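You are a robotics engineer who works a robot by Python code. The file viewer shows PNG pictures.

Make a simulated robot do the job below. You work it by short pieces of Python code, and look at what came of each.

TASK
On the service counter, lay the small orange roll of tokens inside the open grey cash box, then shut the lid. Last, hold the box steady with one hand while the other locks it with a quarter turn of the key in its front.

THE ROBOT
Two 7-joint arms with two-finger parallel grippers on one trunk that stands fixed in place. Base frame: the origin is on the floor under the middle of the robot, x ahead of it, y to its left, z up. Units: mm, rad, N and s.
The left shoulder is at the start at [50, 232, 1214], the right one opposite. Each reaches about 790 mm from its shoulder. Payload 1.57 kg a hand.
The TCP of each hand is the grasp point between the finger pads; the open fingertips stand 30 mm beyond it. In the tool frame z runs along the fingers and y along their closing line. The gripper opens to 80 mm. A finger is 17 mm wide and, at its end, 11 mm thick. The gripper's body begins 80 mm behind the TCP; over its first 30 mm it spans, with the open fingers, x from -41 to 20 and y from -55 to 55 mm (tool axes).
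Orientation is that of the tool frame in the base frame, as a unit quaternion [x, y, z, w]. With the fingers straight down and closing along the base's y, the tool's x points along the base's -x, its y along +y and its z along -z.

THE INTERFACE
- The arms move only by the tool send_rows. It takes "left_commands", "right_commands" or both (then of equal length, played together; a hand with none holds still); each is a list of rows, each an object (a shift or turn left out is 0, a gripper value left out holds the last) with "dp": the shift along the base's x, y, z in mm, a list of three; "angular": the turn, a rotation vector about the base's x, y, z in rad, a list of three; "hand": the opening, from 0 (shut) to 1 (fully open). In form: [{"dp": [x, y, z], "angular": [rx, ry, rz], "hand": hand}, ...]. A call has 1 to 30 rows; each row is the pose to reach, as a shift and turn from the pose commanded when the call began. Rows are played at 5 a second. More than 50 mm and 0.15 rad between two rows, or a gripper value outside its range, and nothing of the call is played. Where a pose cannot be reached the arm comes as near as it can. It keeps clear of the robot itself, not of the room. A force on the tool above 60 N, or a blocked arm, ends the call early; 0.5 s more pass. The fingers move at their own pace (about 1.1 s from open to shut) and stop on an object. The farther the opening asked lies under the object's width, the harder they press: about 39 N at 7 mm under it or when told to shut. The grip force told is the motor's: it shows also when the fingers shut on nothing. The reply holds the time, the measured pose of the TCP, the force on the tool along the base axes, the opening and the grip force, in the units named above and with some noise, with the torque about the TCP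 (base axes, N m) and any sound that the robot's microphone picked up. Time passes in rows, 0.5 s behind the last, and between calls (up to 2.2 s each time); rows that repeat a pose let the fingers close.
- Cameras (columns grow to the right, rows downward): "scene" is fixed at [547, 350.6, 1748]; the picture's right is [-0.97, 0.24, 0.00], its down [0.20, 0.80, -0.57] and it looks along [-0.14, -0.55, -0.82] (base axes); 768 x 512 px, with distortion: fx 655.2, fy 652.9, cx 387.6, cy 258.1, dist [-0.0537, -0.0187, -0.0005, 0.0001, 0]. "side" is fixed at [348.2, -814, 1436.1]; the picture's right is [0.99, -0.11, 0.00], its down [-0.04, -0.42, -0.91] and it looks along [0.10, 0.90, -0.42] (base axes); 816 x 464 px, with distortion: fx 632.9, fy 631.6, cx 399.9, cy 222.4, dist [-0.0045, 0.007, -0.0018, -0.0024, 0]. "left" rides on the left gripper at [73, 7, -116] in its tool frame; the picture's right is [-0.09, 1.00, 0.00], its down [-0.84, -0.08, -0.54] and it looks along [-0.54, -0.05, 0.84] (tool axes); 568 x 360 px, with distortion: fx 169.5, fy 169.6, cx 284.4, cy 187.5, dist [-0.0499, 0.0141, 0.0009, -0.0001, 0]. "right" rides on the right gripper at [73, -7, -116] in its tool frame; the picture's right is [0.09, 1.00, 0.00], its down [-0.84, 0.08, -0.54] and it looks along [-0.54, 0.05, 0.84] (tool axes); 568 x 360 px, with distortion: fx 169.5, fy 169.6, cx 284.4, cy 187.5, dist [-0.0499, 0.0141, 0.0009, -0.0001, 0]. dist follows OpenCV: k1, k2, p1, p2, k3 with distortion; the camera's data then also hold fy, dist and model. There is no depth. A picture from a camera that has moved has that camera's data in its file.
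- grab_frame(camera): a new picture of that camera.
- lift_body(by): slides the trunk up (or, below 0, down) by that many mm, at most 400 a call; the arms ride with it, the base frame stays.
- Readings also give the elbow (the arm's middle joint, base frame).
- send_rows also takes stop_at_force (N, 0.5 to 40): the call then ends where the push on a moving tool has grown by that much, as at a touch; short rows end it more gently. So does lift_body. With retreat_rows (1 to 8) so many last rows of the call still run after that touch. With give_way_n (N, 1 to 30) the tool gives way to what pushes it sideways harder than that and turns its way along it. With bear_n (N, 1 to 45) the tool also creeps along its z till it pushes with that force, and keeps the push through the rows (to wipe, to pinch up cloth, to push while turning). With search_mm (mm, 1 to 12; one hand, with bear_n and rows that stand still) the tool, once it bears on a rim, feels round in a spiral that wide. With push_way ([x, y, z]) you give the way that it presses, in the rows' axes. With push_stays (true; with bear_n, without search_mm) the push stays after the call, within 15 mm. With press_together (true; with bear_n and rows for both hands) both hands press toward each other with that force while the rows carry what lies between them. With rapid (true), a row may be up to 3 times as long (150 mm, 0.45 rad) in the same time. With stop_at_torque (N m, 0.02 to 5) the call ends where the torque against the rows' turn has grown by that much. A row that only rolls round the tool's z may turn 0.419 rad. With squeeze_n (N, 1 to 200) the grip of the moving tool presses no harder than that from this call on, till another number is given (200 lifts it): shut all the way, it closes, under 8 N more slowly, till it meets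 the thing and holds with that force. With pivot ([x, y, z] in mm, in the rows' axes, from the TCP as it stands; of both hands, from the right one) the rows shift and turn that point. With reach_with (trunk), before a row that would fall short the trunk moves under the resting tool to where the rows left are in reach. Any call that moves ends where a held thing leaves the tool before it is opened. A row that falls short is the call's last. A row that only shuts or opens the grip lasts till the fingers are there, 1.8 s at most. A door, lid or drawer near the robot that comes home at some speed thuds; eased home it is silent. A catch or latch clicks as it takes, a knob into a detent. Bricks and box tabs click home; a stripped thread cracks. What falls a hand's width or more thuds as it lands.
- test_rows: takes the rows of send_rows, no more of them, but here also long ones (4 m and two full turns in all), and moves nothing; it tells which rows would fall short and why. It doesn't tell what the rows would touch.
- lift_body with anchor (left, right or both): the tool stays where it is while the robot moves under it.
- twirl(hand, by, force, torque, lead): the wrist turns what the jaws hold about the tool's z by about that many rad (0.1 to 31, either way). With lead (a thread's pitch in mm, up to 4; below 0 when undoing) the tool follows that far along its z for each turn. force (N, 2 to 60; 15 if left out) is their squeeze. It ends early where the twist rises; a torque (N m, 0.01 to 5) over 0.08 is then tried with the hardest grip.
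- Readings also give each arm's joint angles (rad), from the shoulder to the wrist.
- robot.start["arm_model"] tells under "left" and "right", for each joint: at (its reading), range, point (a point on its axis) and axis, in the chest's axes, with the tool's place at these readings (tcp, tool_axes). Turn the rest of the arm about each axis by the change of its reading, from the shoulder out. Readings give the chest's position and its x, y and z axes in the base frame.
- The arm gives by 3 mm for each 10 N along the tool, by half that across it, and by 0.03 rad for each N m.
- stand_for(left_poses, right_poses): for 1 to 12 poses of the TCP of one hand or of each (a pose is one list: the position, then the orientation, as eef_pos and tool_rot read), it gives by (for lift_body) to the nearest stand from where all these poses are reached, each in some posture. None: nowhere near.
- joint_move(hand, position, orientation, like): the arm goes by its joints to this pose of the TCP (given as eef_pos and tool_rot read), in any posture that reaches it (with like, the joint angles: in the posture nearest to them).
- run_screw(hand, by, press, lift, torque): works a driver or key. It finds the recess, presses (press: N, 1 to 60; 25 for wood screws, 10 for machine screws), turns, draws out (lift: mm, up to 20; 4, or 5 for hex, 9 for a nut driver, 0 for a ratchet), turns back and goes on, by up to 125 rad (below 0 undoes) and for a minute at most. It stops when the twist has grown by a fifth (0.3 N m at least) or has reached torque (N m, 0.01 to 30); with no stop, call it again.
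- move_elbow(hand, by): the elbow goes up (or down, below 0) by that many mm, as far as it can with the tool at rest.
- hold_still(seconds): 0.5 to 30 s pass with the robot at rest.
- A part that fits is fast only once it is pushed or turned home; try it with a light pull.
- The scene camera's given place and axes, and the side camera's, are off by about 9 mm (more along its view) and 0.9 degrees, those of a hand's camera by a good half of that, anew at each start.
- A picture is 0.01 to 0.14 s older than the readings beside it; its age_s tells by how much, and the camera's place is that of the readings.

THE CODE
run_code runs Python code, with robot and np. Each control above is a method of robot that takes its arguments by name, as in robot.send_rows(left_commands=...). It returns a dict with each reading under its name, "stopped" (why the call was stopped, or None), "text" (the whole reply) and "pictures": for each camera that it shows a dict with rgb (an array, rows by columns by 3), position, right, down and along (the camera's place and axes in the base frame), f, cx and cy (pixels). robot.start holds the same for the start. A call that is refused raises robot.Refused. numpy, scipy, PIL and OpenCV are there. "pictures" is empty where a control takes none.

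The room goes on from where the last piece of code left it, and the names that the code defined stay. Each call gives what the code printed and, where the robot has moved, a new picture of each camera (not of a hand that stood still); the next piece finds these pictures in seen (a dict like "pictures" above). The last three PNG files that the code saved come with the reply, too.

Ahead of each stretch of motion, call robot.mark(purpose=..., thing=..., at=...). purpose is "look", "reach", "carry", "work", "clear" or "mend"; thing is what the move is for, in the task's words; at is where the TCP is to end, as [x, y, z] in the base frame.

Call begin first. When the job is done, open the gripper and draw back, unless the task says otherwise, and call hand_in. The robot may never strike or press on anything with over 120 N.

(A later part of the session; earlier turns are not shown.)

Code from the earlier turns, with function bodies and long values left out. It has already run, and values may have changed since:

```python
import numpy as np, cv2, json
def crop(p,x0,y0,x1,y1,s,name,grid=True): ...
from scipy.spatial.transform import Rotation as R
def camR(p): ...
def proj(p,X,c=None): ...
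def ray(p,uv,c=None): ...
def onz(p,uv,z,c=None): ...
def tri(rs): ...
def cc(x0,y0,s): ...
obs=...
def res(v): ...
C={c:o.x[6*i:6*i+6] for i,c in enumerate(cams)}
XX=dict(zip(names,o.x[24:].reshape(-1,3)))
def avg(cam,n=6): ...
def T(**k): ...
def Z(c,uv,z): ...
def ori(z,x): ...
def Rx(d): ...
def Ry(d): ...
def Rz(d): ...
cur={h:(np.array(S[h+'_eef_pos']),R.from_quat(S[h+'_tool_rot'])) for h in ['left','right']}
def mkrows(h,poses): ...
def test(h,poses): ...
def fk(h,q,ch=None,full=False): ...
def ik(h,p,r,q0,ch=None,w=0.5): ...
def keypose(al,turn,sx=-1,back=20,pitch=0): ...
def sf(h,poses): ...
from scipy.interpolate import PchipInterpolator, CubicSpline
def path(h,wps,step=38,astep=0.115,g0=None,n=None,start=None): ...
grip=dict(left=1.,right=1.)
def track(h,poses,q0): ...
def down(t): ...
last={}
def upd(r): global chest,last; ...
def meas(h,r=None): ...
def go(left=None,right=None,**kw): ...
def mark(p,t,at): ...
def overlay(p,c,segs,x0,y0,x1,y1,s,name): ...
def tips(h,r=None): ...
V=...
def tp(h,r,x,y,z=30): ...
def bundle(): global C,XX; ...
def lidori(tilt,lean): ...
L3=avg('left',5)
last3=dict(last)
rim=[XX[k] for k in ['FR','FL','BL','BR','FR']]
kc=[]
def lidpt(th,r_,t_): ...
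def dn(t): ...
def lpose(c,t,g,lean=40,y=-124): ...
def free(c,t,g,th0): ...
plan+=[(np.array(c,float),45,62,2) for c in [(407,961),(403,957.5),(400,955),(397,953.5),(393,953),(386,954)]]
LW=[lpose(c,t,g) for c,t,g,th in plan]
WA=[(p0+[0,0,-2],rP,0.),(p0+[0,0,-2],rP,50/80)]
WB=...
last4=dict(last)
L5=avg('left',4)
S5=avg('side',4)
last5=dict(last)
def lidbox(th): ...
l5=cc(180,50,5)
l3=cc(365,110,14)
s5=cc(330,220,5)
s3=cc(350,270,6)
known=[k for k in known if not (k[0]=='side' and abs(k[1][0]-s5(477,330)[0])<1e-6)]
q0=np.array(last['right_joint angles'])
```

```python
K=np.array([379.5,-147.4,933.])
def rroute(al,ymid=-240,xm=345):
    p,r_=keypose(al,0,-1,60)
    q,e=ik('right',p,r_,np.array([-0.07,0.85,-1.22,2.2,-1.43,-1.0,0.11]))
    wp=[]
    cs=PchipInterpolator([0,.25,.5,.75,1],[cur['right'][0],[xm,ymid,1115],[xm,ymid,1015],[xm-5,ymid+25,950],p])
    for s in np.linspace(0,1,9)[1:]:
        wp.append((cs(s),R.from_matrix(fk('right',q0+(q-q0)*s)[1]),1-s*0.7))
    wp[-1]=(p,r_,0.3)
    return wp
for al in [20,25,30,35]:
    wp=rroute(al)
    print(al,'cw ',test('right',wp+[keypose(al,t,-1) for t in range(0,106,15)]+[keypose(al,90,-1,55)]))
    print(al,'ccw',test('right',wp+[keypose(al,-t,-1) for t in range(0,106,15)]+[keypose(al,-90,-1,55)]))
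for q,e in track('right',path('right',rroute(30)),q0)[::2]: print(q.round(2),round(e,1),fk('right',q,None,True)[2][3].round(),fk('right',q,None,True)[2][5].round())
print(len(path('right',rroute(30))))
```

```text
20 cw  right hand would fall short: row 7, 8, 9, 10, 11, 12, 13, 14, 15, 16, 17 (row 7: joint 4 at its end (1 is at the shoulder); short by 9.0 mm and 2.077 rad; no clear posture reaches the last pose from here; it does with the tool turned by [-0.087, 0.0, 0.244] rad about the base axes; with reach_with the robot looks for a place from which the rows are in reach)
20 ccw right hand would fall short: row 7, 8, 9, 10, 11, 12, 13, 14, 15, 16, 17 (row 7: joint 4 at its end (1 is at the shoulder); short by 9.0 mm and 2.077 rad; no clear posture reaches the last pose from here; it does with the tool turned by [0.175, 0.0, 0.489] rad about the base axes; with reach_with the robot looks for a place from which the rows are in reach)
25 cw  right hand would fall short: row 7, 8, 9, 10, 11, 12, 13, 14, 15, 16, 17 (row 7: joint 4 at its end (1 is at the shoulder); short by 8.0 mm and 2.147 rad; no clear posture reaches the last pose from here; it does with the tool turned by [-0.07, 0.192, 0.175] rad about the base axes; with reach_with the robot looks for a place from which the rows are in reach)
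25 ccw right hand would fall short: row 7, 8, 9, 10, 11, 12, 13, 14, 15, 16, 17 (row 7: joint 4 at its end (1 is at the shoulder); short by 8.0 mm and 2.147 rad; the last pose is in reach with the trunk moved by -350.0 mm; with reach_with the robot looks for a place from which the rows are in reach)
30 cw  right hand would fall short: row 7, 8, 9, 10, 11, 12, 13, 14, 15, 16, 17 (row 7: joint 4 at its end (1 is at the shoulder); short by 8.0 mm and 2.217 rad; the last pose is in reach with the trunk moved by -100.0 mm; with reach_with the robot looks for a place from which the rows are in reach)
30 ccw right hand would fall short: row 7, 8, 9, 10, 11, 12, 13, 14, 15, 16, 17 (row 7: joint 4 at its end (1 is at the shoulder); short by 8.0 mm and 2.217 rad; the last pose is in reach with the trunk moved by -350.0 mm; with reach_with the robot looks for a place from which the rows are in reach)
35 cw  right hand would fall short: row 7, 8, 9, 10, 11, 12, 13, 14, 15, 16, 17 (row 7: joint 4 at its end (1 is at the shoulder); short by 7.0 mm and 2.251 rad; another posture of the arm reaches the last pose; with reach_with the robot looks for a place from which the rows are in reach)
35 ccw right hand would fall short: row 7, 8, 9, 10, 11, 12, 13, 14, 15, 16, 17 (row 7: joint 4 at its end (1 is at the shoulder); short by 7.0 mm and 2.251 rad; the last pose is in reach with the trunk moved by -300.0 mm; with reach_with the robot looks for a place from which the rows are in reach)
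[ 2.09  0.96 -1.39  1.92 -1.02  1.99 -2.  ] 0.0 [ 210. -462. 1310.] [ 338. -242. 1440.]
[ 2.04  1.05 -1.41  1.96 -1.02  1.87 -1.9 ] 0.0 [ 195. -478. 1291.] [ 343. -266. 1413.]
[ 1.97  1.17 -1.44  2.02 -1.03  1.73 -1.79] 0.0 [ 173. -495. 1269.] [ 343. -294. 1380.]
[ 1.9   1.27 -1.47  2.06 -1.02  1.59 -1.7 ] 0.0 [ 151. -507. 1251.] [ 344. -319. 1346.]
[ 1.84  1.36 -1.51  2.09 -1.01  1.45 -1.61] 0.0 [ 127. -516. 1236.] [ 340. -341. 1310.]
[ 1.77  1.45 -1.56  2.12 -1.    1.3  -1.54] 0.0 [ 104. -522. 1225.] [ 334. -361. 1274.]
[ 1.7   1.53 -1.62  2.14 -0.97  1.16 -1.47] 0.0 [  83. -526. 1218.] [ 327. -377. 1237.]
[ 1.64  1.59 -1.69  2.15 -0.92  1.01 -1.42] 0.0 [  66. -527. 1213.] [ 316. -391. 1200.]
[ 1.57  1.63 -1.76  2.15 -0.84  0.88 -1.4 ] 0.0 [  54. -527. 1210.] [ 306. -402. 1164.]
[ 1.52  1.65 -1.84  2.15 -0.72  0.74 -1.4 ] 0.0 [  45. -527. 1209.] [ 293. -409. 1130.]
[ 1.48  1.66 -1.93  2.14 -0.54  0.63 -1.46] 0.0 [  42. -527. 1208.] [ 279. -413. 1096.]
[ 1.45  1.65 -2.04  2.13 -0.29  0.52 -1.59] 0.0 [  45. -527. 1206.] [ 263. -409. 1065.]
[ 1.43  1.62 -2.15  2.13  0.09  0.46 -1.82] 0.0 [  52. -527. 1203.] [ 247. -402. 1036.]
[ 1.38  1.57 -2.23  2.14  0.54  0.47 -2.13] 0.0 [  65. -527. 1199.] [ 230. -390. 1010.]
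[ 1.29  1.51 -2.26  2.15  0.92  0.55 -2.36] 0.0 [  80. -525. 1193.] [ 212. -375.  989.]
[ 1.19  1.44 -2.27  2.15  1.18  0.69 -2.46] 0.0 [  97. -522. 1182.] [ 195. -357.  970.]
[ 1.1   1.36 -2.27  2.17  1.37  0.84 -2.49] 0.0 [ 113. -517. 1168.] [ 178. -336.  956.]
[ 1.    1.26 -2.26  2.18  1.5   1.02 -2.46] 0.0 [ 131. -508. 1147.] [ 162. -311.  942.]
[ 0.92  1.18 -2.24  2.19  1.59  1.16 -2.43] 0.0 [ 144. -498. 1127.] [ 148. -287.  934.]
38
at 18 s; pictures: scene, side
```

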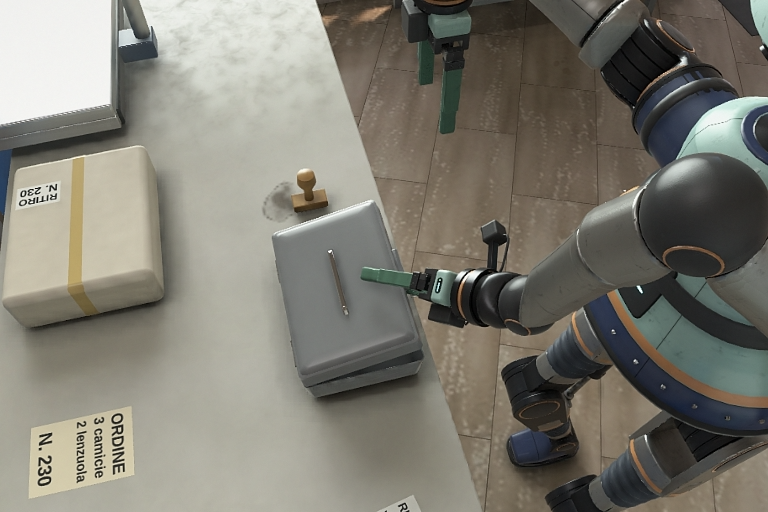

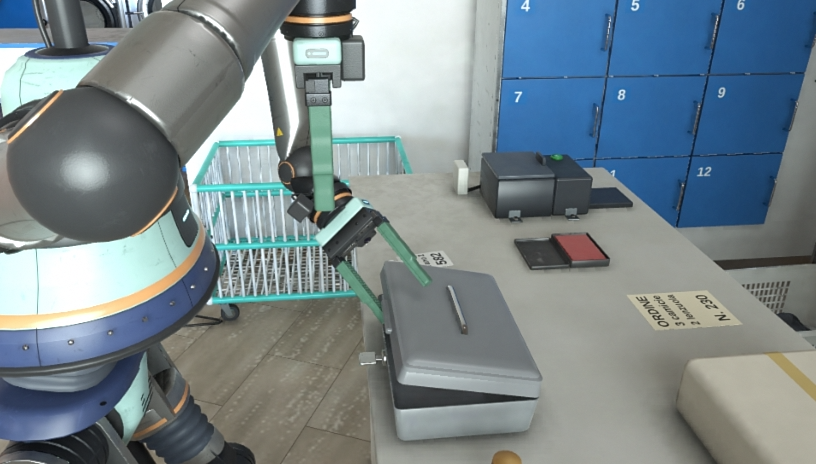

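```python
W1=[lpose(c+[0,1.3],t,g) for c,t,g,th in plan[15:]]
W1=[lpose((414,974),45,62)]+W1
W2=path('left',[lpose((382,985),42,48,38),lpose((410,1000),28,20,30,-127),lpose((445,990),12,0,20,-130)],start=W1[-1][:2],g0=62/80)
W2[-1]=(W2[-1][0],W2[-1][1],0.)
print(len(W1),len(W2),test('left',W1+W2))
mark('work','lid of the cash box',W1[-1][0])
r=go(left=W1)
if not r['stopped']:
    L6=avg('left',4); S6=avg('side',4); last6=dict(last)
    mark('reach','cash box',W2[-1][0]+[0,0,-12])
    r=go(left=W2)
    overlay(L6,C['left'],[rim,kc+kc[:1]]+lidbox(0)+tips('left',last6),200,50,400,260,5,'b.png')
```

```text
8 8 left hand would fall short: row 14, 15, 16 (row 14: joint 7 at its end (1 is at the shoulder); short by 4.0 mm and 0.035 rad; another posture of the arm reaches the last pose; with reach_with the robot looks for a place from which the rows are in reach)
time: 19.9
left_eef_pos: [387.6, -110.9, 997.0]
left_tool_rot: [-0.52, 0.706, -0.48, 0.03]
left_wrist_force: [-0.4, -0.5, -0.7]
left_torque: [-0.02, -0.02, -0.04]
left_finger_gap: 62.2
left_grasp_force: 0.1
left_joint angles: [2.19, -0.239, -2.466, 2.101, 0.005, -0.812, -1.494]
left_elbow: [291.8, 150.6, 1366.4]
right_eef_pos: [336.8, -236.7, 1234.5]
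right_tool_rot: [0.0, 1.0, 0.001, 0.0]
right_wrist_force: [0.5, 0.4, 0.2]
right_torque: [0.0, 0.01, 0.03]
right_finger_gap: 80.1
right_grasp_force: 0.1
right_joint angles: [2.103, 0.939, -1.389, 1.909, -1.026, 2.011, -2.014]
right_elbow: [210.1, -458.3, 1314.5]
left joints allow a turn about the tool's z of: [0.175, -5.411]
trunk travel left (down, up): [-383.0, 60.0]
chest position: [0.2, 0.0, 1214.5]
chest axes: [[1.0, 0.0, 0.0], [0.0, 1.0, 0.0], [0.0, 0.0, 1.0]]
heard: click
time: 22.4
left_eef_pos: [423.6, -124.4, 1026.8]
left_tool_rot: [-0.656, 0.707, -0.263, -0.031]
left_wrist_force: [-0.2, -0.2, 0.0]
left_torque: [0.0, 0.0, 0.01]
left_finger_gap: 6.3
left_grasp_force: 0.1
left_joint angles: [2.039, -0.005, -2.066, 1.71, 1.578, -0.641, -3.004]
left_elbow: [318.4, 215.5, 1340.4]
left hand out of reach, approached as far as the arm can: row 6 (row 6: joint 7 at its end (1 is at the shoulder); short by 3.0 mm and 0.035 rad)
right_eef_pos: [336.7, -236.6, 1234.8]
right_tool_rot: [0.0, 1.0, 0.001, 0.0]
right_wrist_force: [-0.5, 0.0, 0.1]
right_torque: [0.04, -0.03, 0.01]
right_finger_gap: 80.1
right_grasp_force: 0.1
right_joint angles: [2.103, 0.939, -1.389, 1.909, -1.025, 2.011, -2.014]
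right_elbow: [210.1, -458.3, 1314.5]
left joints allow a turn about the tool's z of: [0.0, -6.283]
trunk travel left (down, up): [-383.0, 60.0]
chest position: [0.2, 0.1, 1214.2]
chest axes: [[1.0, 0.0, 0.0], [0.0, 1.0, -0.0001], [0.0, 0.0001, 1.0]]
at 22 s; pictures: scene, left, side, b.png
```

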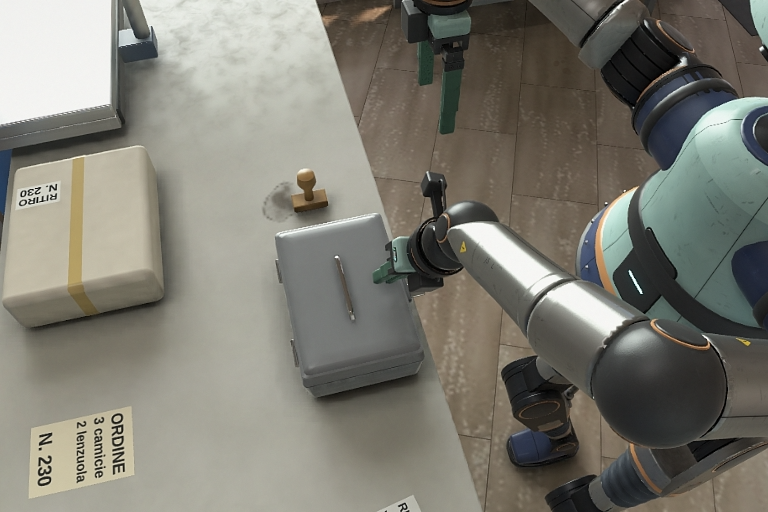

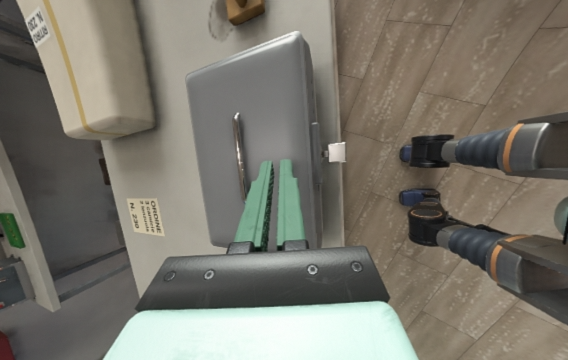

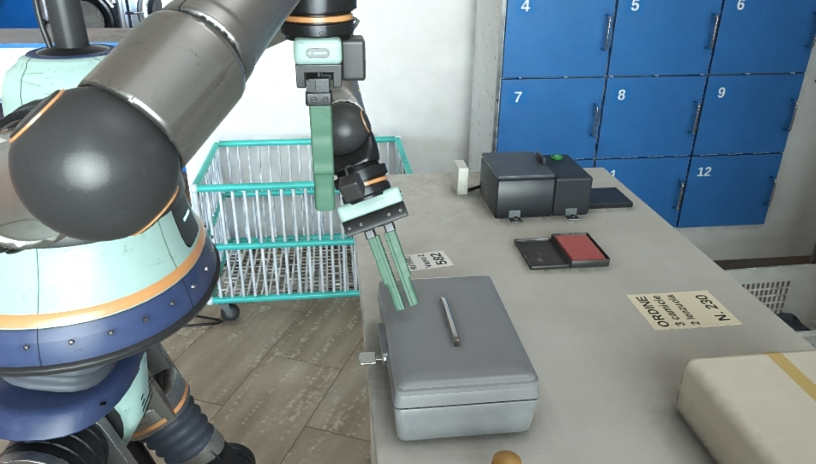

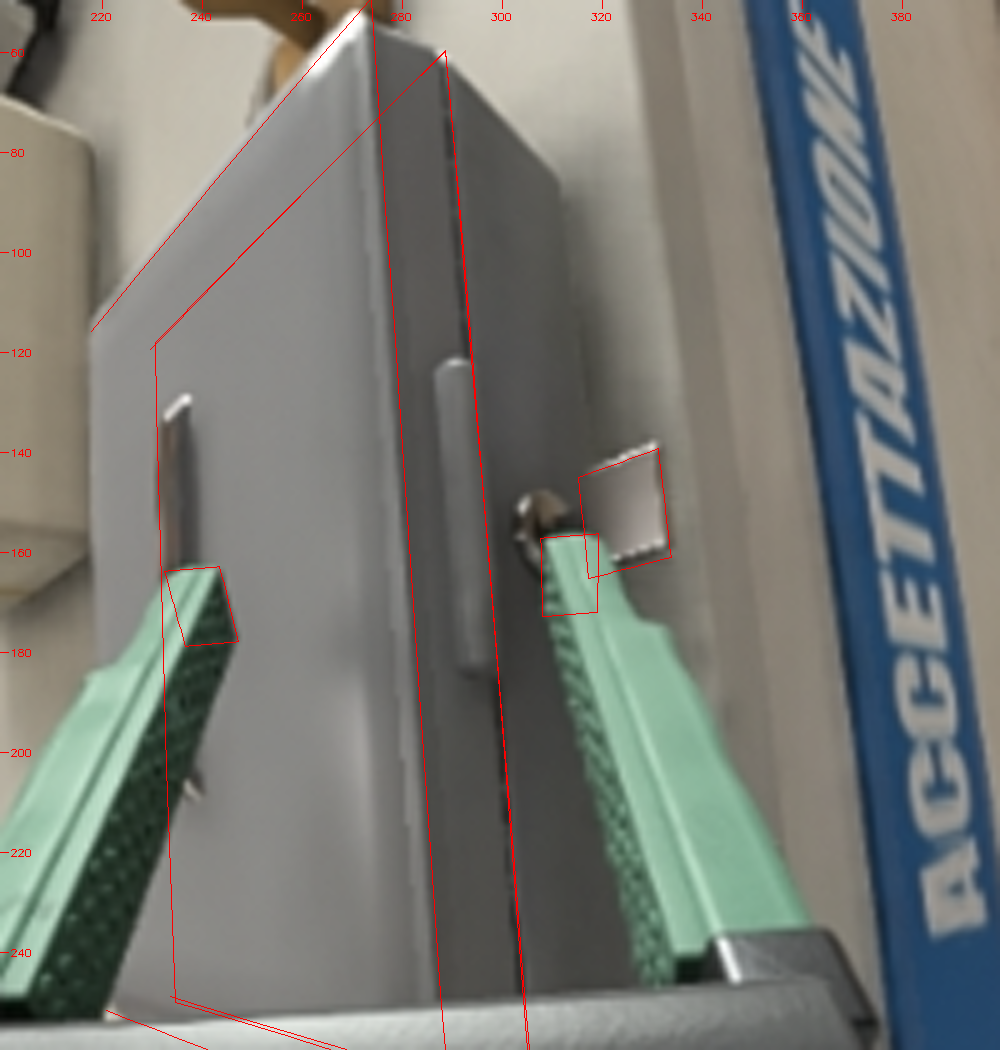

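```python
print(r['stopped'])
cur['left']=meas('left'); grip['left']=0.
L7=avg('left',4); last7=dict(last)
for rl in [20,35]:
    rH=lidori(15,22)*Rz(-rl); pH=np.array([447,-128,987.])-rH.apply([0,0,30])
    WH=path('left',[(pH,rH,0.)])
    print(rl,len(WH),test('left',WH+[(pH+[0,0,-15],rH)]),track('left',WH,last['left_joint angles'])[-1][0])
def rroute2(al,sx,m_yaw,m_pitch,pm,back=60):
    p,r_=keypose(al,0,sx,back); r0=cur['right'][1]
    z0=np.array([0,0,-1.]); z1=r_.apply([0,0,1])
    zm=np.array([np.cos(np.radians(m_yaw))*np.cos(np.radians(m_pitch)),np.sin(np.radians(m_yaw))*np.cos(np.radians(m_pitch)),-np.sin(np.radians(m_pitch))])
    ss=np.linspace(0,1,13); zs=CubicSpline([0,.5,1],[z0,zm,z1])(ss); zs/=np.linalg.norm(zs,axis=1)[:,None]
    ps=CubicSpline([0,.5,1],[cur['right'][0],pm,p])(ss)
    rs=[r0]
    for z in zs[1:]:
        zc=rs[-1].apply([0,0,1]); v=np.cross(zc,z); rs.append(R.from_rotvec(v/np.linalg.norm(v)*np.arccos(np.clip(zc@z,-1,1)))*rs[-1])
    tw=(rs[-1].inv()*r_).as_rotvec()[2]
    return [(ps[i],rs[i]*R.from_rotvec([0,0,tw*ss[i]]),1-.7*ss[i]) for i in range(1,13)],tw
for sx in [1,-1]:
  for my,mp,pm in [(30,45,[335,-230,1000]),(60,45,[335,-240,1030]),(80,35,[335,-260,1050]),(90,45,[300,-280,1020]),(60,60,[320,-260,950]),(30,10,[350,-330,1080])]:
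    wp,tw=rroute2(30,sx,my,mp,pm)
    print(sx,my,mp,pm,round(tw,2),test('right',wp+[keypose(30,t,sx) for t in range(0,106,15)]+[keypose(30,90,sx,55)])[:210])
```

```text
None
20 6 every row is in reach [ 1.967  0.    -2.055  1.593  1.736 -0.704 -2.854]
35 8 every row is in reach [ 1.975 -0.005 -2.065  1.593  1.748 -0.694 -2.595]
1 30 45 [335, -230, 1000] 1.05 right hand would fall short: row 4, 5, 6, 7, 8, 9, 10, 11, 12, 13, 14, 15, 16, 17, 18, 19, 20, 21 (row 4: joint 4 at its end (1 is at the shoulder); short by 19.0 mm and 0.087 rad; another posture of the arm re
1 60 45 [335, -240, 1030] 0.68 right hand would fall short: row 10, 11, 12, 13, 14, 15, 16, 17, 18, 19, 20, 21 (row 10: joint 3, 7 at its end (1 is at the shoulder); short by 19.0 mm and 0.175 rad; another posture of the arm reaches the last
1 80 35 [335, -260, 1050] 0.34 right hand would fall short: row 9, 10, 11, 12, 13, 14, 15, 16, 17, 18, 19, 20, 21 (row 9: joint 3, 7 at its end (1 is at the shoulder); short by 21.0 mm and 0.14 rad; another posture of the arm reaches the las
1 90 45 [300, -280, 1020] 0.34 right hand would fall short: row 10, 11, 12, 13, 14, 15, 16, 17, 18, 19, 20, 21 (row 10: joint 3, 7 at its end (1 is at the shoulder); short by 24.0 mm and 0.227 rad; another posture of the arm reaches the last
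1 60 60 [320, -260, 950] 0.78 right hand would fall short: row 10, 11, 12, 13, 14, 15, 16, 17, 18, 19, 20, 21 (row 10: joint 3, 5 at its end (1 is at the shoulder); short by 17.0 mm and 0.227 rad; another posture of the arm reaches the last
1 30 10 [350, -330, 1080] 1.05 right hand would fall short: row 7, 8, 9, 10, 11, 12, 13, 14, 15, 16, 17, 18, 19, 20, 21 (row 7: joint 2, 7 at its end (1 is at the shoulder); short by 10.0 mm and 0.035 rad; another posture of the arm reaches 
-1 30 45 [335, -230, 1000] -2.09 right hand would fall short: row 4, 5, 6, 7, 8, 9, 10, 11, 12, 13, 14, 15, 16, 17, 18, 19, 20, 21 (row 4: joint 4 at its end (1 is at the shoulder); short by 20.0 mm and 0.122 rad; the last pose is in reach wit
-1 60 45 [335, -240, 1030] -2.46 right hand would fall short: row 4, 5, 6, 7, 8, 9, 10, 11, 12, 13, 14, 15, 16, 17, 18, 19, 20, 21 (row 4: joint 7 at its end (1 is at the shoulder); short by 6.0 mm and 0.052 rad; the last pose is in reach with
-1 80 35 [335, -260, 1050] -2.8 right hand would fall short: row 4, 5, 6, 7, 8, 9, 10, 11, 12, 13, 14, 15, 16, 17, 18, 19, 20, 21 (row 4: joint 6, 7 at its end (1 is at the shoulder); short by 18.0 mm and 0.157 rad; the last pose is in reach 
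-1 90 45 [300, -280, 1020] -2.8 right hand would fall short: row 4, 5, 6, 7, 8, 9, 10, 11, 12, 13, 14, 15, 16, 17, 18, 19, 20, 21 (row 4: joint 6, 7 at its end (1 is at the shoulder); short by 22.0 mm and 0.157 rad; the last pose is in reach 
-1 60 60 [320, -260, 950] -2.36 right hand would fall short: row 4, 5, 6, 7, 8, 9, 10, 11, 12, 13, 14, 15, 16, 17, 18, 19, 20, 21 (row 4: joint 7 at its end (1 is at the shoulder); short by 17.0 mm and 0.087 rad; the last pose is in reach wit
-1 30 10 [350, -330, 1080] -2.09 right hand would fall short: row 3, 4, 5, 6, 7, 8, 9, 10, 11, 12, 13, 14, 15, 16, 17, 18, 19, 20, 21 (row 3: joint 7 at its end (1 is at the shoulder); short by 5.0 mm and 0.052 rad; the last pose is in reach w
at 22 s; pictures: scene, side
```

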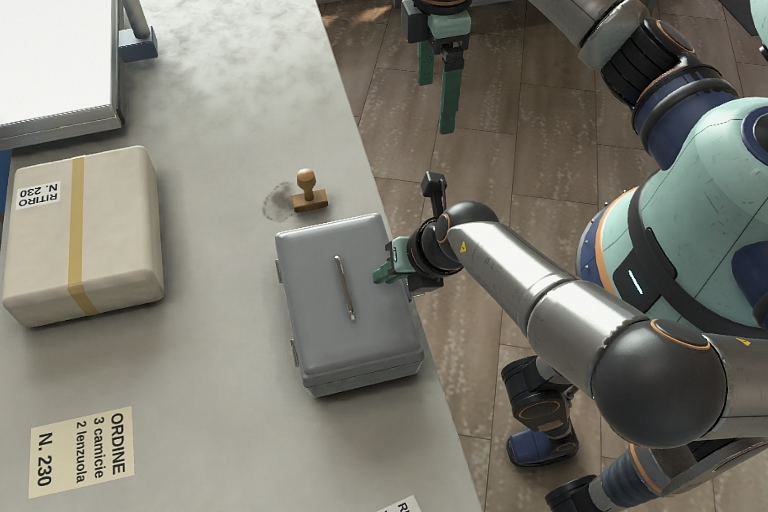

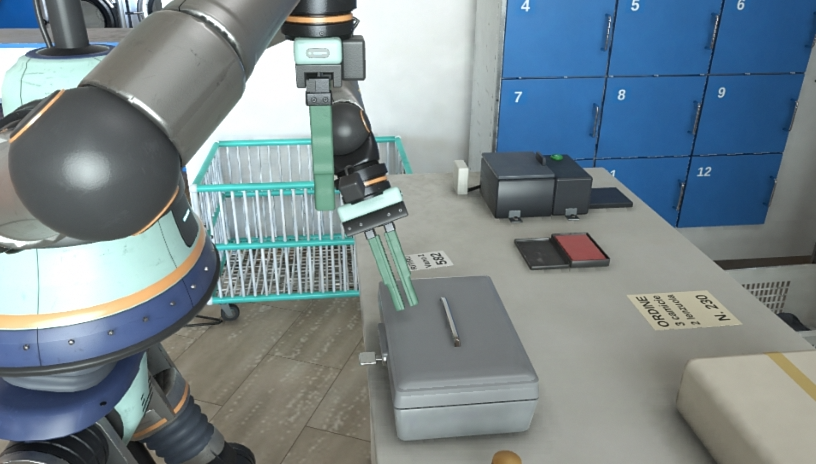

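```python
print(track('left',LW[1:15],last4['left_joint angles'])[-1][0], last5['left_joint angles'])
print(track('left',W1,last5['left_joint angles'])[-1][0], last6['left_joint angles'])
wp,tw=rroute2(30,1,60,45,[335,-240,1030])
for q,e in track('right',path('right',wp),q0)[::3]: print(q.round(2),round(e,1),fk('right',q,None,True)[2][3].round(),fk('right',q,None,True)[2][5].round())
def retw(wp,fr): return [(w[0],w[1]*R.from_rotvec([0,0,-np.pi*f]),w[2]) for w,f in zip(wp,fr)]
for my,mp,pm in [(60,45,[335,-240,1030]),(80,35,[335,-260,1050]),(90,45,[300,-280,1020]),(60,60,[320,-260,950]),(60,30,[330,-330,1020])]:
  for st in [4,6]:
    wp,tw=rroute2(30,1,my,mp,pm); wp=retw(wp,np.clip((np.arange(1,13)-st)/(12-st),0,1))
    print(my,mp,pm,st,test('right',wp+[keypose(30,t,-1) for t in range(0,106,15)]+[keypose(30,90,-1,55)])[:230])
```

```text
[ 1.698  0.242 -1.979  2.04  -2.773  0.821  0.593] [2.36, -0.344, -2.56, 2.042, -0.138, -0.696, -1.178]
[ 2.321 -0.401 -2.544  2.101 -0.068 -0.811 -1.215] [2.19, -0.239, -2.466, 2.101, 0.005, -0.812, -1.494]
[ 2.08  0.98 -1.39  1.94 -1.03  1.97 -2.02] 0.0 [ 206. -465. 1306.] [ 335. -245. 1436.]
[ 1.92  1.29 -1.42  2.16 -1.12  1.62 -2.07] 0.0 [ 144. -509. 1251.] [ 315. -305. 1354.]
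[ 1.72  1.6  -1.58  2.32 -1.23  1.13 -2.2 ] 0.0 [  61. -527. 1216.] [ 286. -353. 1248.]
[ 1.55  1.76 -1.86  2.39 -1.3   0.56 -2.36] 0.0 [  15. -525. 1209.] [ 246. -371. 1144.]
[ 1.85  1.78 -2.57  2.38 -0.87  0.05 -3.  ] 2.9 [   7. -523. 1184.] [ 202. -356. 1057.]
[ 1.35  1.34 -2.55  2.29 -1.52 -0.87 -2.36] 0.0 [ 123. -516. 1181.] [ 164. -319.  978.]
[ 1.07  1.09 -2.44  2.19 -1.49 -1.3  -2.41] 0.0 [ 173. -487. 1130.] [ 146. -282.  933.]
60 45 [335, -240, 1030] 4 right hand would fall short: row 7, 8, 9, 10, 11, 12, 13, 14, 15, 16, 17, 18, 19, 20, 21 (row 7: joint 3, 7 at its end (1 is at the shoulder); short by 24.0 mm and 0.349 rad; the last pose is in reach with the trunk moved by -100.
60 45 [335, -240, 1030] 6 right hand would fall short: row 8, 9, 10, 11, 12, 13, 14, 15, 16, 17, 18, 19, 20, 21 (row 8: joint 7 at its end (1 is at the shoulder); short by 15.0 mm and 0.332 rad; the last pose is in reach with the trunk moved by -100.0 mm; 
80 35 [335, -260, 1050] 4 right hand would fall short: row 6, 7, 8, 9, 10, 11, 12, 13, 14, 15, 16, 17, 18, 19, 20, 21 (row 6: joint 6, 7 at its end (1 is at the shoulder); short by 6.0 mm and 0.087 rad; the last pose is in reach with the trunk moved by -10
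80 35 [335, -260, 1050] 6 right hand would fall short: row 7, 8, 9, 10, 11, 12, 13, 14, 15, 16, 17, 18, 19, 20, 21 (row 7: joint 3, 7 at its end (1 is at the shoulder); short by 12.0 mm and 0.244 rad; the last pose is in reach with the trunk moved by -100.
90 45 [300, -280, 1020] 4 right hand would fall short: row 6, 7, 8, 9, 10, 11, 12, 13, 14, 15, 16, 17, 18, 19, 20, 21 (row 6: joint 7 at its end (1 is at the shoulder); short by 25.0 mm and 0.349 rad; the last pose is in reach with the trunk moved by -100.
90 45 [300, -280, 1020] 6 right hand would fall short: row 7, 8, 9, 10, 11, 12, 13, 14, 15, 16, 17, 18, 19, 20, 21 (row 7: joint 3, 7 at its end (1 is at the shoulder); short by 7.0 mm and 0.122 rad; the last pose is in reach with the trunk moved by -100.0
60 60 [320, -260, 950] 4 right hand would fall short: row 10, 11, 12, 13, 14, 15, 16, 17, 18, 19, 20, 21 (row 10: joint 3, 5 at its end (1 is at the shoulder); short by 18.0 mm and 0.436 rad; the last pose is in reach with the trunk moved by -100.0 mm; wi
60 60 [320, -260, 950] 6 right hand would fall short: row 9, 10, 11, 12, 13, 14, 15, 16, 17, 18, 19, 20, 21 (row 9: joint 3, 5 at its end (1 is at the shoulder); short by 3.0 mm and 0.07 rad; the last pose is in reach with the trunk moved by -100.0 mm; wi
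60 30 [330, -330, 1020] 4 right hand would fall short: row 6, 7, 8, 9, 10, 11, 12, 13, 14, 15, 16, 17, 18, 19, 20, 21 (row 6: joint 1, 7 at its end (1 is at the shoulder); short by 26.0 mm and 0.367 rad; the last pose is in reach with the trunk moved by -1
60 30 [330, -330, 1020] 6 right hand would fall short: row 7, 8, 9, 10, 11, 12, 13, 14, 15, 16, 17, 18, 19, 20, 21 (row 7: joint 2, 7 at its end (1 is at the shoulder); short by 13.0 mm and 0.244 rad; the last pose is in reach with the trunk moved by -100.
at 22 s; pictures: scene, side
```

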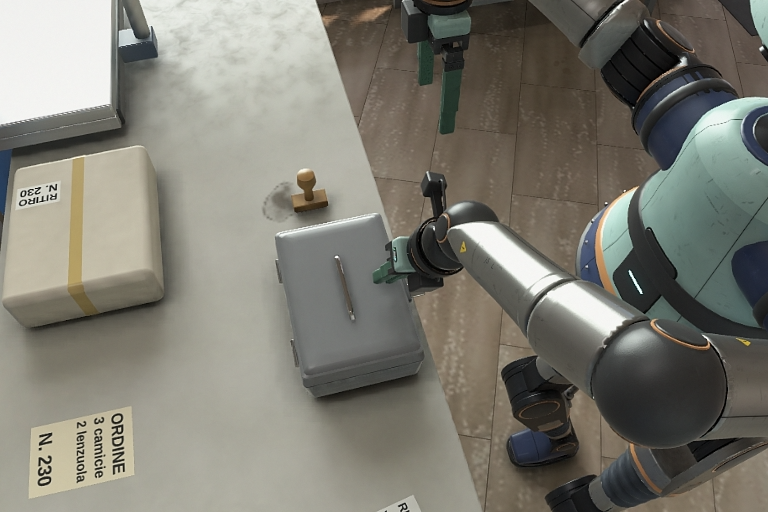

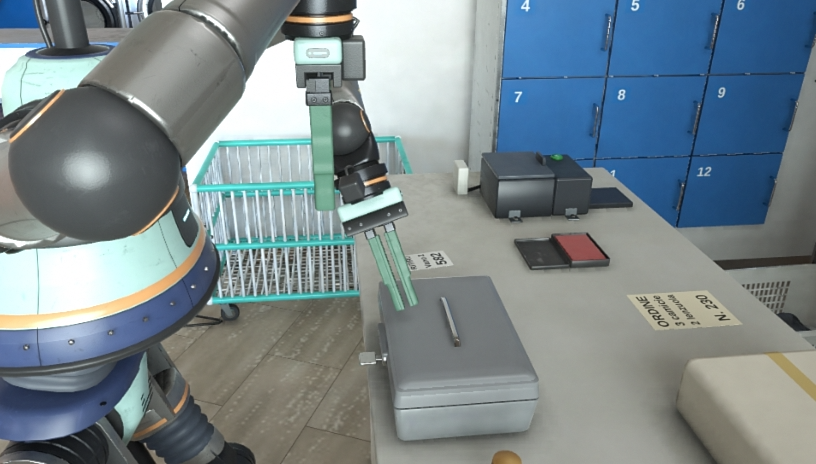

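```python
def mkrows(h,poses):
    p0,r0=cur[h]; out=[]; pv=np.zeros(3)
    for q in poses:
        v=(q[1]*r0.inv()).as_rotvec(); n=np.linalg.norm(v)
        if n>1e-6:
            v2=v*(n-2*np.pi)/n
            if np.linalg.norm(v2-pv)<np.linalg.norm(v-pv): v=v2
        pv=v
        d=dict(dp=(np.array(q[0],float)-p0).tolist(),angular=v.tolist())
        if len(q)>2 and q[2] is not None: d['hand']=float(q[2])
        out.append(d)
    return out
for al in [25,30,35]:
    wp=rroute(al)
    print(al,'cw ',test('right',wp+[keypose(al,t,-1) for t in range(0,106,15)]+[keypose(al,90,-1,55)])[:230])
for my,mp,pm in [(60,45,[335,-240,1030]),(80,35,[335,-260,1050]),(90,45,[300,-280,1020]),(70,25,[340,-240,1020]),(60,30,[330,-330,1020]),(60,15,[340,-260,960])]:
    wp,tw=rroute2(30,1,my,mp,pm); w2=retw(wp,-np.arange(1,13)/12)
    print(my,mp,pm,'-1',test('right',w2+[keypose(30,t,-1) for t in range(0,106,15)]+[keypose(30,90,-1,55)])[:230])
    w2=retw(wp,-0.3*np.sin(np.pi*np.arange(1,13)/12))
    print(my,mp,pm,'+1',test('right',w2+[keypose(30,t,1) for t in range(0,106,15)]+[keypose(30,90,1,55)])[:230])
```

```text
25 cw  every row is in reach
30 cw  every row is in reach
35 cw  every row is in reach
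60 45 [335, -240, 1030] -1 every row is in reach
60 45 [335, -240, 1030] +1 right hand would fall short: row 10, 11, 12, 13, 14, 15, 16, 17, 18, 19, 20, 21 (row 10: joint 3 at its end (1 is at the shoulder); short by 18.0 mm and 0.227 rad; another posture of the arm reaches the last pose; with reach_with 
80 35 [335, -260, 1050] -1 every row is in reach
80 35 [335, -260, 1050] +1 right hand would fall short: row 10, 11, 12, 13, 14, 15, 16, 17, 18, 19, 20, 21 (row 10: joint 3, 7 at its end (1 is at the shoulder); short by 19.0 mm and 0.209 rad; another posture of the arm reaches the last pose; with reach_wi
90 45 [300, -280, 1020] -1 every row is in reach
90 45 [300, -280, 1020] +1 right hand would fall short: row 10, 11, 12, 13, 14, 15, 16, 17, 18, 19, 20, 21 (row 10: joint 3, 7 at its end (1 is at the shoulder); short by 9.0 mm and 0.087 rad; another posture of the arm reaches the last pose; with reach_wit
70 25 [340, -240, 1020] -1 every row is in reach
70 25 [340, -240, 1020] +1 right hand would fall short: row 8, 9, 10, 11, 12, 13, 14, 15, 16, 17, 18, 19, 20, 21 (row 8: joint 7 at its end (1 is at the shoulder); short by 4.0 mm and 0.017 rad; another posture of the arm reaches the last pose; with reach_w
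60 30 [330, -330, 1020] -1 every row is in reach
60 30 [330, -330, 1020] +1 right hand would fall short: row 9, 10, 11, 12, 13, 14, 15, 16, 17, 18, 19, 20, 21 (row 9: joint 3, 7 at its end (1 is at the shoulder); short by 8.0 mm and 0.035 rad; another posture of the arm reaches the last pose; with reach_w
60 15 [340, -260, 960] -1 every row is in reach
60 15 [340, -260, 960] +1 right hand would fall short: row 6, 7, 8, 9, 10, 11, 12, 13, 14, 15, 16, 17, 18, 19, 20, 21 (row 6: joint 3, 7 at its end (1 is at the shoulder); short by 7.0 mm and 0.035 rad; another posture of the arm reaches the last pose; wit
at 22 s; pictures: scene, side
```

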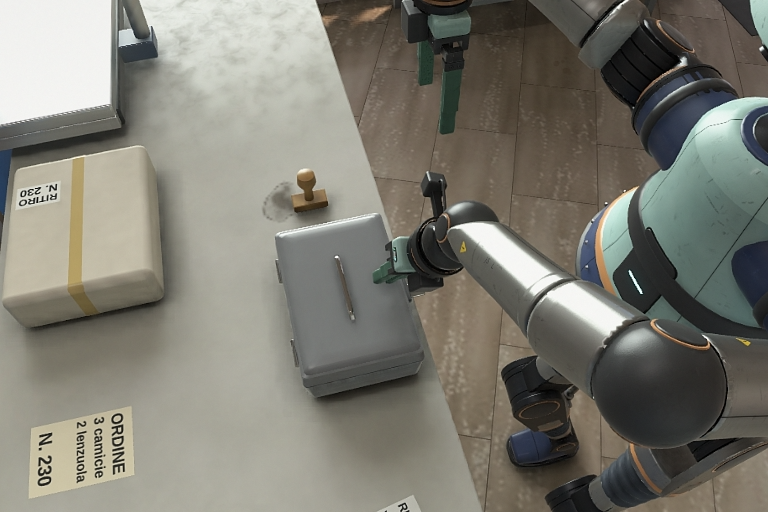

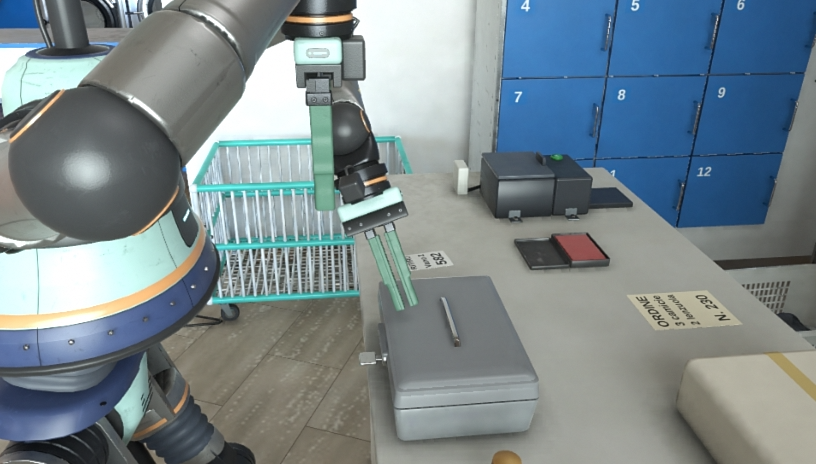

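```python
def handpts(p,r_,g):
    g=g*40; pts=[[x,s*y,z] for x in (-8.5,8.5) for s in (1,-1) for y in (g,g+12) for z in (30,0,-40,-80)]
    pts+=[[x,y,z] for x in (-41,20) for y in (-55,55) for z in (-80,-125)]+[[73+x,y,-116+z] for x in (-20,25) for y in (-25,25) for z in (-25,15)]
    pts+=[[x,y,z] for x in (-35,35) for y in (-35,35) for z in (-150,-230)]
    return p+r_.apply(pts)
def dbox(Q,lo,hi): return np.linalg.norm(np.maximum(np.maximum(np.array(lo)-Q,Q-np.array(hi)),0),axis=1).min()
def clear(W):
    Q=np.vstack([handpts(w[0],w[1],w[2] if len(w)>2 else .06) for w in W])
    return dict(box=dbox(Q,[402,-271,899],[570,-23,978]).round(1),tab=dbox(Q,[396,-184,953],[403,-112,963]).round(1),boss=dbox(Q,[397,-157,923],[403,-138,943]).round(1),counter=dbox(Q,[375,-1200,0],[1000,600,900]).round(1),key=dbox(Q,[368,-160,930],[391,-135,936]).round(1))
for al in [25,30,35,40,45]:
    wp,tw=rroute2(al,1,62,42,[330,-245,1030]); w2=retw(wp,-np.arange(1,13)/12)
    print(al,clear(w2),clear([keypose(al,t,-1,23) for t in range(-90,91,15)]))
    print('  cw',test('right',w2+[keypose(al,t,-1,23) for t in range(0,106,15)]+[keypose(al,90,-1,70)])[:230])
    print('  ccw',test('right',w2+[keypose(al,-t,-1,23) for t in range(0,106,15)]+[keypose(al,-90,-1,55)])[:230])
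print(len(path('right',w2,astep=0.135)))
```

```text
25 {'box': np.float64(31.1), 'tab': np.float64(40.1), 'boss': np.float64(42.5), 'counter': np.float64(21.1), 'key': np.float64(17.0)} {'box': np.float64(12.6), 'tab': np.float64(8.2), 'boss': np.float64(7.6), 'counter': np.float64(15.2), 'key': np.float64(0.0)}
  cw right hand would fall short: row 21 (row 21: the arm would meet the robot's body; short by 10.0 mm and 0.052 rad; no clear posture reaches the last pose from here; it does with the tool turned by [-0.105, 0.0, 0.244] rad about the
  ccw right hand would fall short: row 17, 18, 19, 20, 21 (row 17: the arm would meet the robot's body; short by 1.0 mm and 0.209 rad; the last pose is in reach with the trunk moved by -350.0 mm; with reach_with the robot looks for a pl
30 {'box': np.float64(31.0), 'tab': np.float64(38.2), 'boss': np.float64(41.3), 'counter': np.float64(19.4), 'key': np.float64(16.8)} {'box': np.float64(12.2), 'tab': np.float64(8.0), 'boss': np.float64(7.2), 'counter': np.float64(14.6), 'key': np.float64(0.0)}
  cw every row is in reach
  ccw right hand would fall short: row 18, 19, 20, 21 (row 18: the arm would meet the robot's body; short by 3.0 mm and 0.349 rad; the last pose is in reach with the trunk moved by -350.0 mm; with reach_with the robot looks for a place 
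35 {'box': np.float64(30.8), 'tab': np.float64(36.2), 'boss': np.float64(40.0), 'counter': np.float64(17.7), 'key': np.float64(16.8)} {'box': np.float64(11.9), 'tab': np.float64(7.9), 'boss': np.float64(6.9), 'counter': np.float64(12.6), 'key': np.float64(0.0)}
  cw every row is in reach
  ccw right hand would fall short: row 18, 19, 20, 21 (row 18: joint 4 at its end (1 is at the shoulder); short by 4.0 mm and 0.367 rad; the last pose is in reach with the trunk moved by -300.0 mm; with reach_with the robot looks for a 
40 {'box': np.float64(30.5), 'tab': np.float64(34.0), 'boss': np.float64(38.6), 'counter': np.float64(15.8), 'key': np.float64(17.1)} {'box': np.float64(11.7), 'tab': np.float64(8.0), 'boss': np.float64(6.7), 'counter': np.float64(10.6), 'key': np.float64(0.0)}
  cw every row is in reach
  ccw right hand would fall short: row 18, 19, 20, 21 (row 18: joint 4 at its end (1 is at the shoulder); short by 5.0 mm and 0.401 rad; the last pose is in reach with the trunk moved by -300.0 mm; with reach_with the robot looks for a 
45 {'box': np.float64(29.6), 'tab': np.float64(31.7), 'boss': np.float64(37.2), 'counter': np.float64(14.0), 'key': np.float64(17.6)} {'box': np.float64(11.5), 'tab': np.float64(7.9), 'boss': np.float64(6.5), 'counter': np.float64(8.7), 'key': np.float64(0.0)}
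  cw every row is in reach
  ccw right hand would fall short: row 18, 19, 20, 21 (row 18: joint 4 at its end (1 is at the shoulder); short by 5.0 mm and 0.384 rad; the last pose is in reach with the trunk moved by 50.0 mm; with reach_with the robot looks for a pl
32
at 22 s; pictures: scene, side
```

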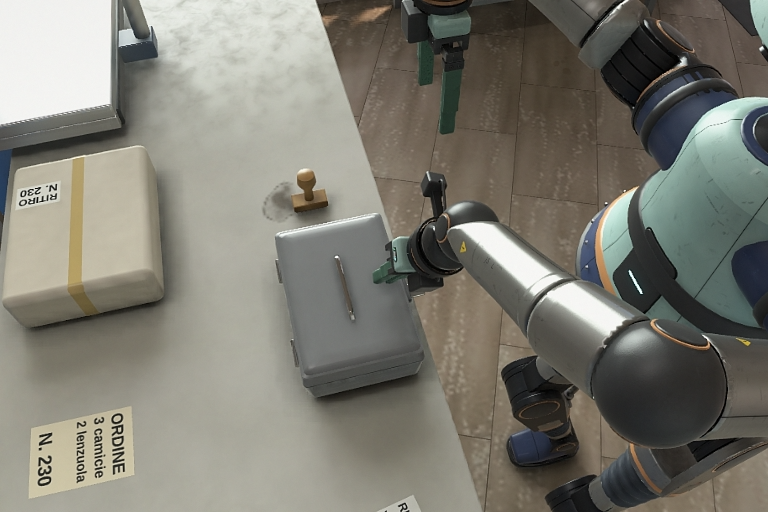

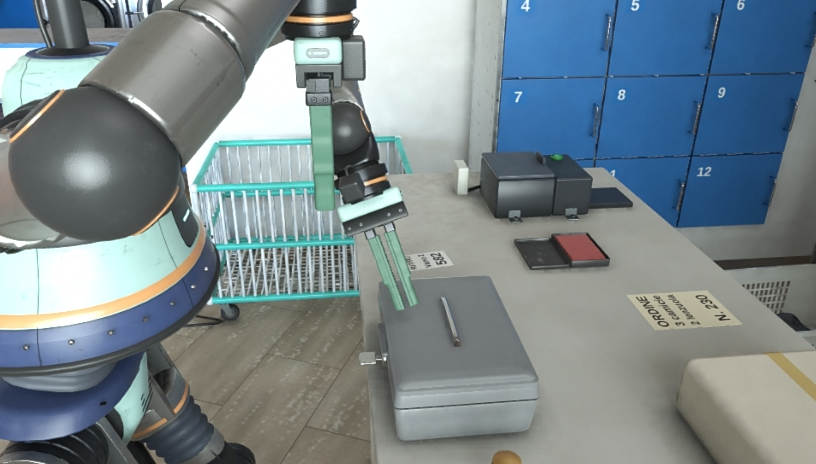

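```python
al=30
wp,tw=rroute2(al,1,62,42,[330,-245,1030]); w2=retw(wp,-np.arange(1,13)/12)
WR=path('right',w2,n=30)
rows=mkrows('right',WR)
A_=np.array([[0,0,0]]+[x['angular'] for x in rows]); 
print(np.linalg.norm(np.diff(A_,axis=0),axis=1).max(),max((WR[i+1][1]*WR[i][1].inv()).magnitude() for i in range(29)),np.linalg.norm(A_,axis=1).max())
rH=lidori(15,22)*Rz(-25); pH=np.array([447,-128,987.])-rH.apply([0,0,30])
WH=path('left',[(pH,rH,0.)],n=30)
t=robot.test_rows(left_commands=mkrows('left',WH),right_commands=rows)['text']; print(t,clear(WR))
if t.startswith('every'):
    mark('reach','key',keypose(al,0,-1,22)[0])
    try: r=go(left=WH,right=WR)
    except robot.Refused as e: print('REF',e)
print(pH,WR[-1][0],WR[-1][1].as_quat())
```

```text
0.22580190677580225 0.14845500440892065 3.8635706488941
every row is in reach {'box': np.float64(29.5), 'tab': np.float64(38.2), 'boss': np.float64(41.3), 'counter': np.float64(19.4), 'key': np.float64(16.8)}
time: 29.8
left_eef_pos: [439.0, -115.3, 1014.0]
left_tool_rot: [0.806, -0.546, 0.209, 0.091]
left_wrist_force: [0.0, 0.1, -0.2]
left_torque: [0.02, -0.03, -0.02]
left_finger_gap: 0.0
left_grasp_force: 3.9
left_joint angles: [1.972, 0.003, -2.058, 1.6, 1.745, -0.7, -2.773]
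left_elbow: [325.4, 215.0, 1319.2]
right_eef_pos: [325.4, -176.5, 933.5]
right_tool_rot: [-0.613, 0.354, -0.352, 0.613]
right_wrist_force: [0.5, -0.7, 0.2]
right_torque: [0.01, 0.01, -0.06]
right_finger_gap: 23.6
right_grasp_force: 0.0
right_joint angles: [0.808, 1.189, -2.119, 2.196, 1.585, 1.143, -2.421]
right_elbow: [135.7, -500.8, 1118.6]
left joints allow a turn about the tool's z of: [0.175, -6.283]
right joints allow a turn about the tool's z of: [5.411, -0.524]
trunk travel left (down, up): [-383.0, 60.0]
chest position: [-1.0, -0.5, 1213.6]
chest axes: [[1.0, 0.0, 0.0001], [0.0, 1.0, 0.0], [-0.0001, 0.0, 1.0]]
[ 439.801 -116.762 1013.868] [ 327.538 -177.4    933.   ] [ 0.612 -0.354  0.354 -0.612]
at 30 s; pictures: scene, right, left, side
```

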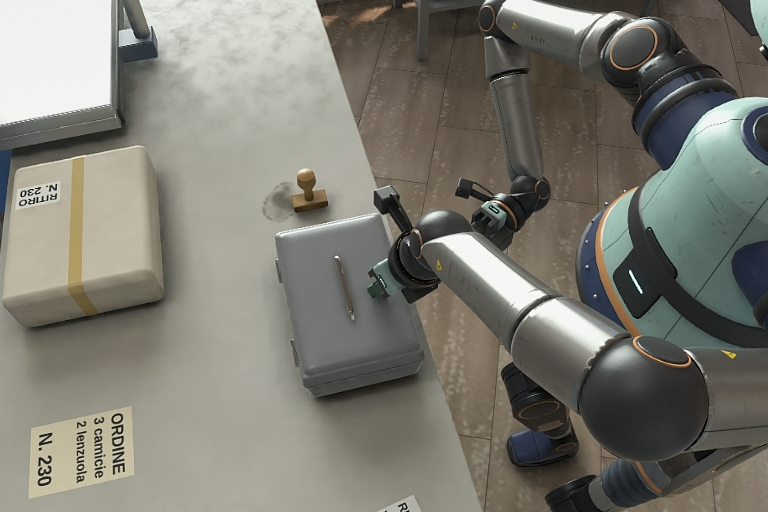

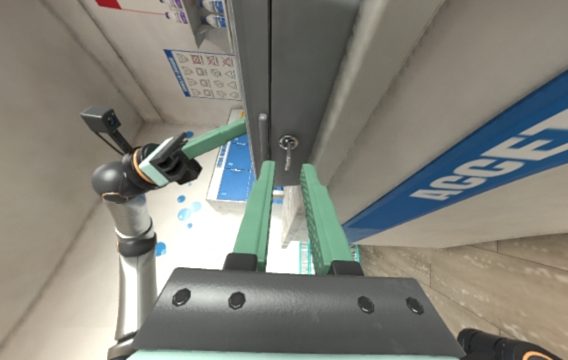

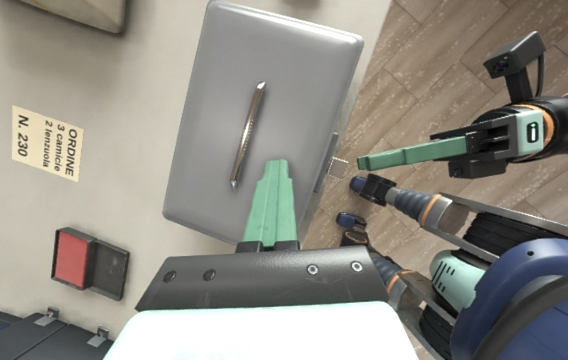

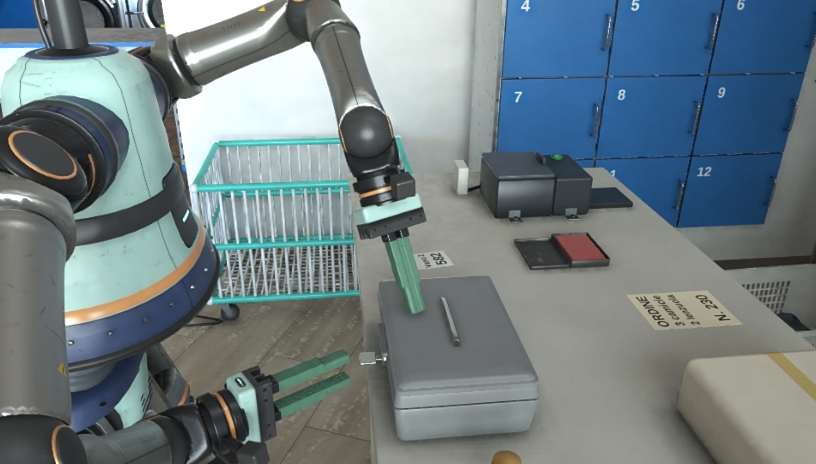

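```python
def avg2(cam,n=6):
    rs=[robot.grab_frame(camera=cam) for i in range(n)]; fs=[x['pictures'][cam] for x in rs]
    p=dict(fs[-1]); p['rgb']=np.mean([f['rgb'] for f in fs],0).round().astype(np.uint8)
    for k in ['position','right','down','along']: p[k]=np.mean([f[k] for f in fs],0)
    return p,rs[-1]
R8,rr=avg2('right'); L8,_=avg2('left'); S8,_=avg2('side'); last8=dict(last)
print(rr['text'],R8['position'],tp('right',last,73,-7,-116))
kb=[K+[x,y,0] for x,y in [(10.5,12),(-10.5,12),(-10.5,-12),(10.5,-12),(10.5,12)]]
ring=[[398,K[1]+9*np.cos(t),K[2]+9*np.sin(t)] for t in np.linspace(0,2*np.pi,17)]
rim=[XX[k] for k in ['FR','FL','BL','BR','FR']]
overlay(R8,C['right'],[rim[:2],kb,ring]+tips('right'),245,105,330,195,12,'a.png')
overlay(L8,C['left'],[kb]+tips('right'),305,130,395,200,12,'b.png')
overlay(S8,C['side'],[kb]+tips('right'),315,335,405,400,12,'c.png')
```

```text
taken [ 263.7 -298.2  940.1] [ 261.73  -297.873  940.485]
at 30 s; pictures: a.png, b.png, c.png
```

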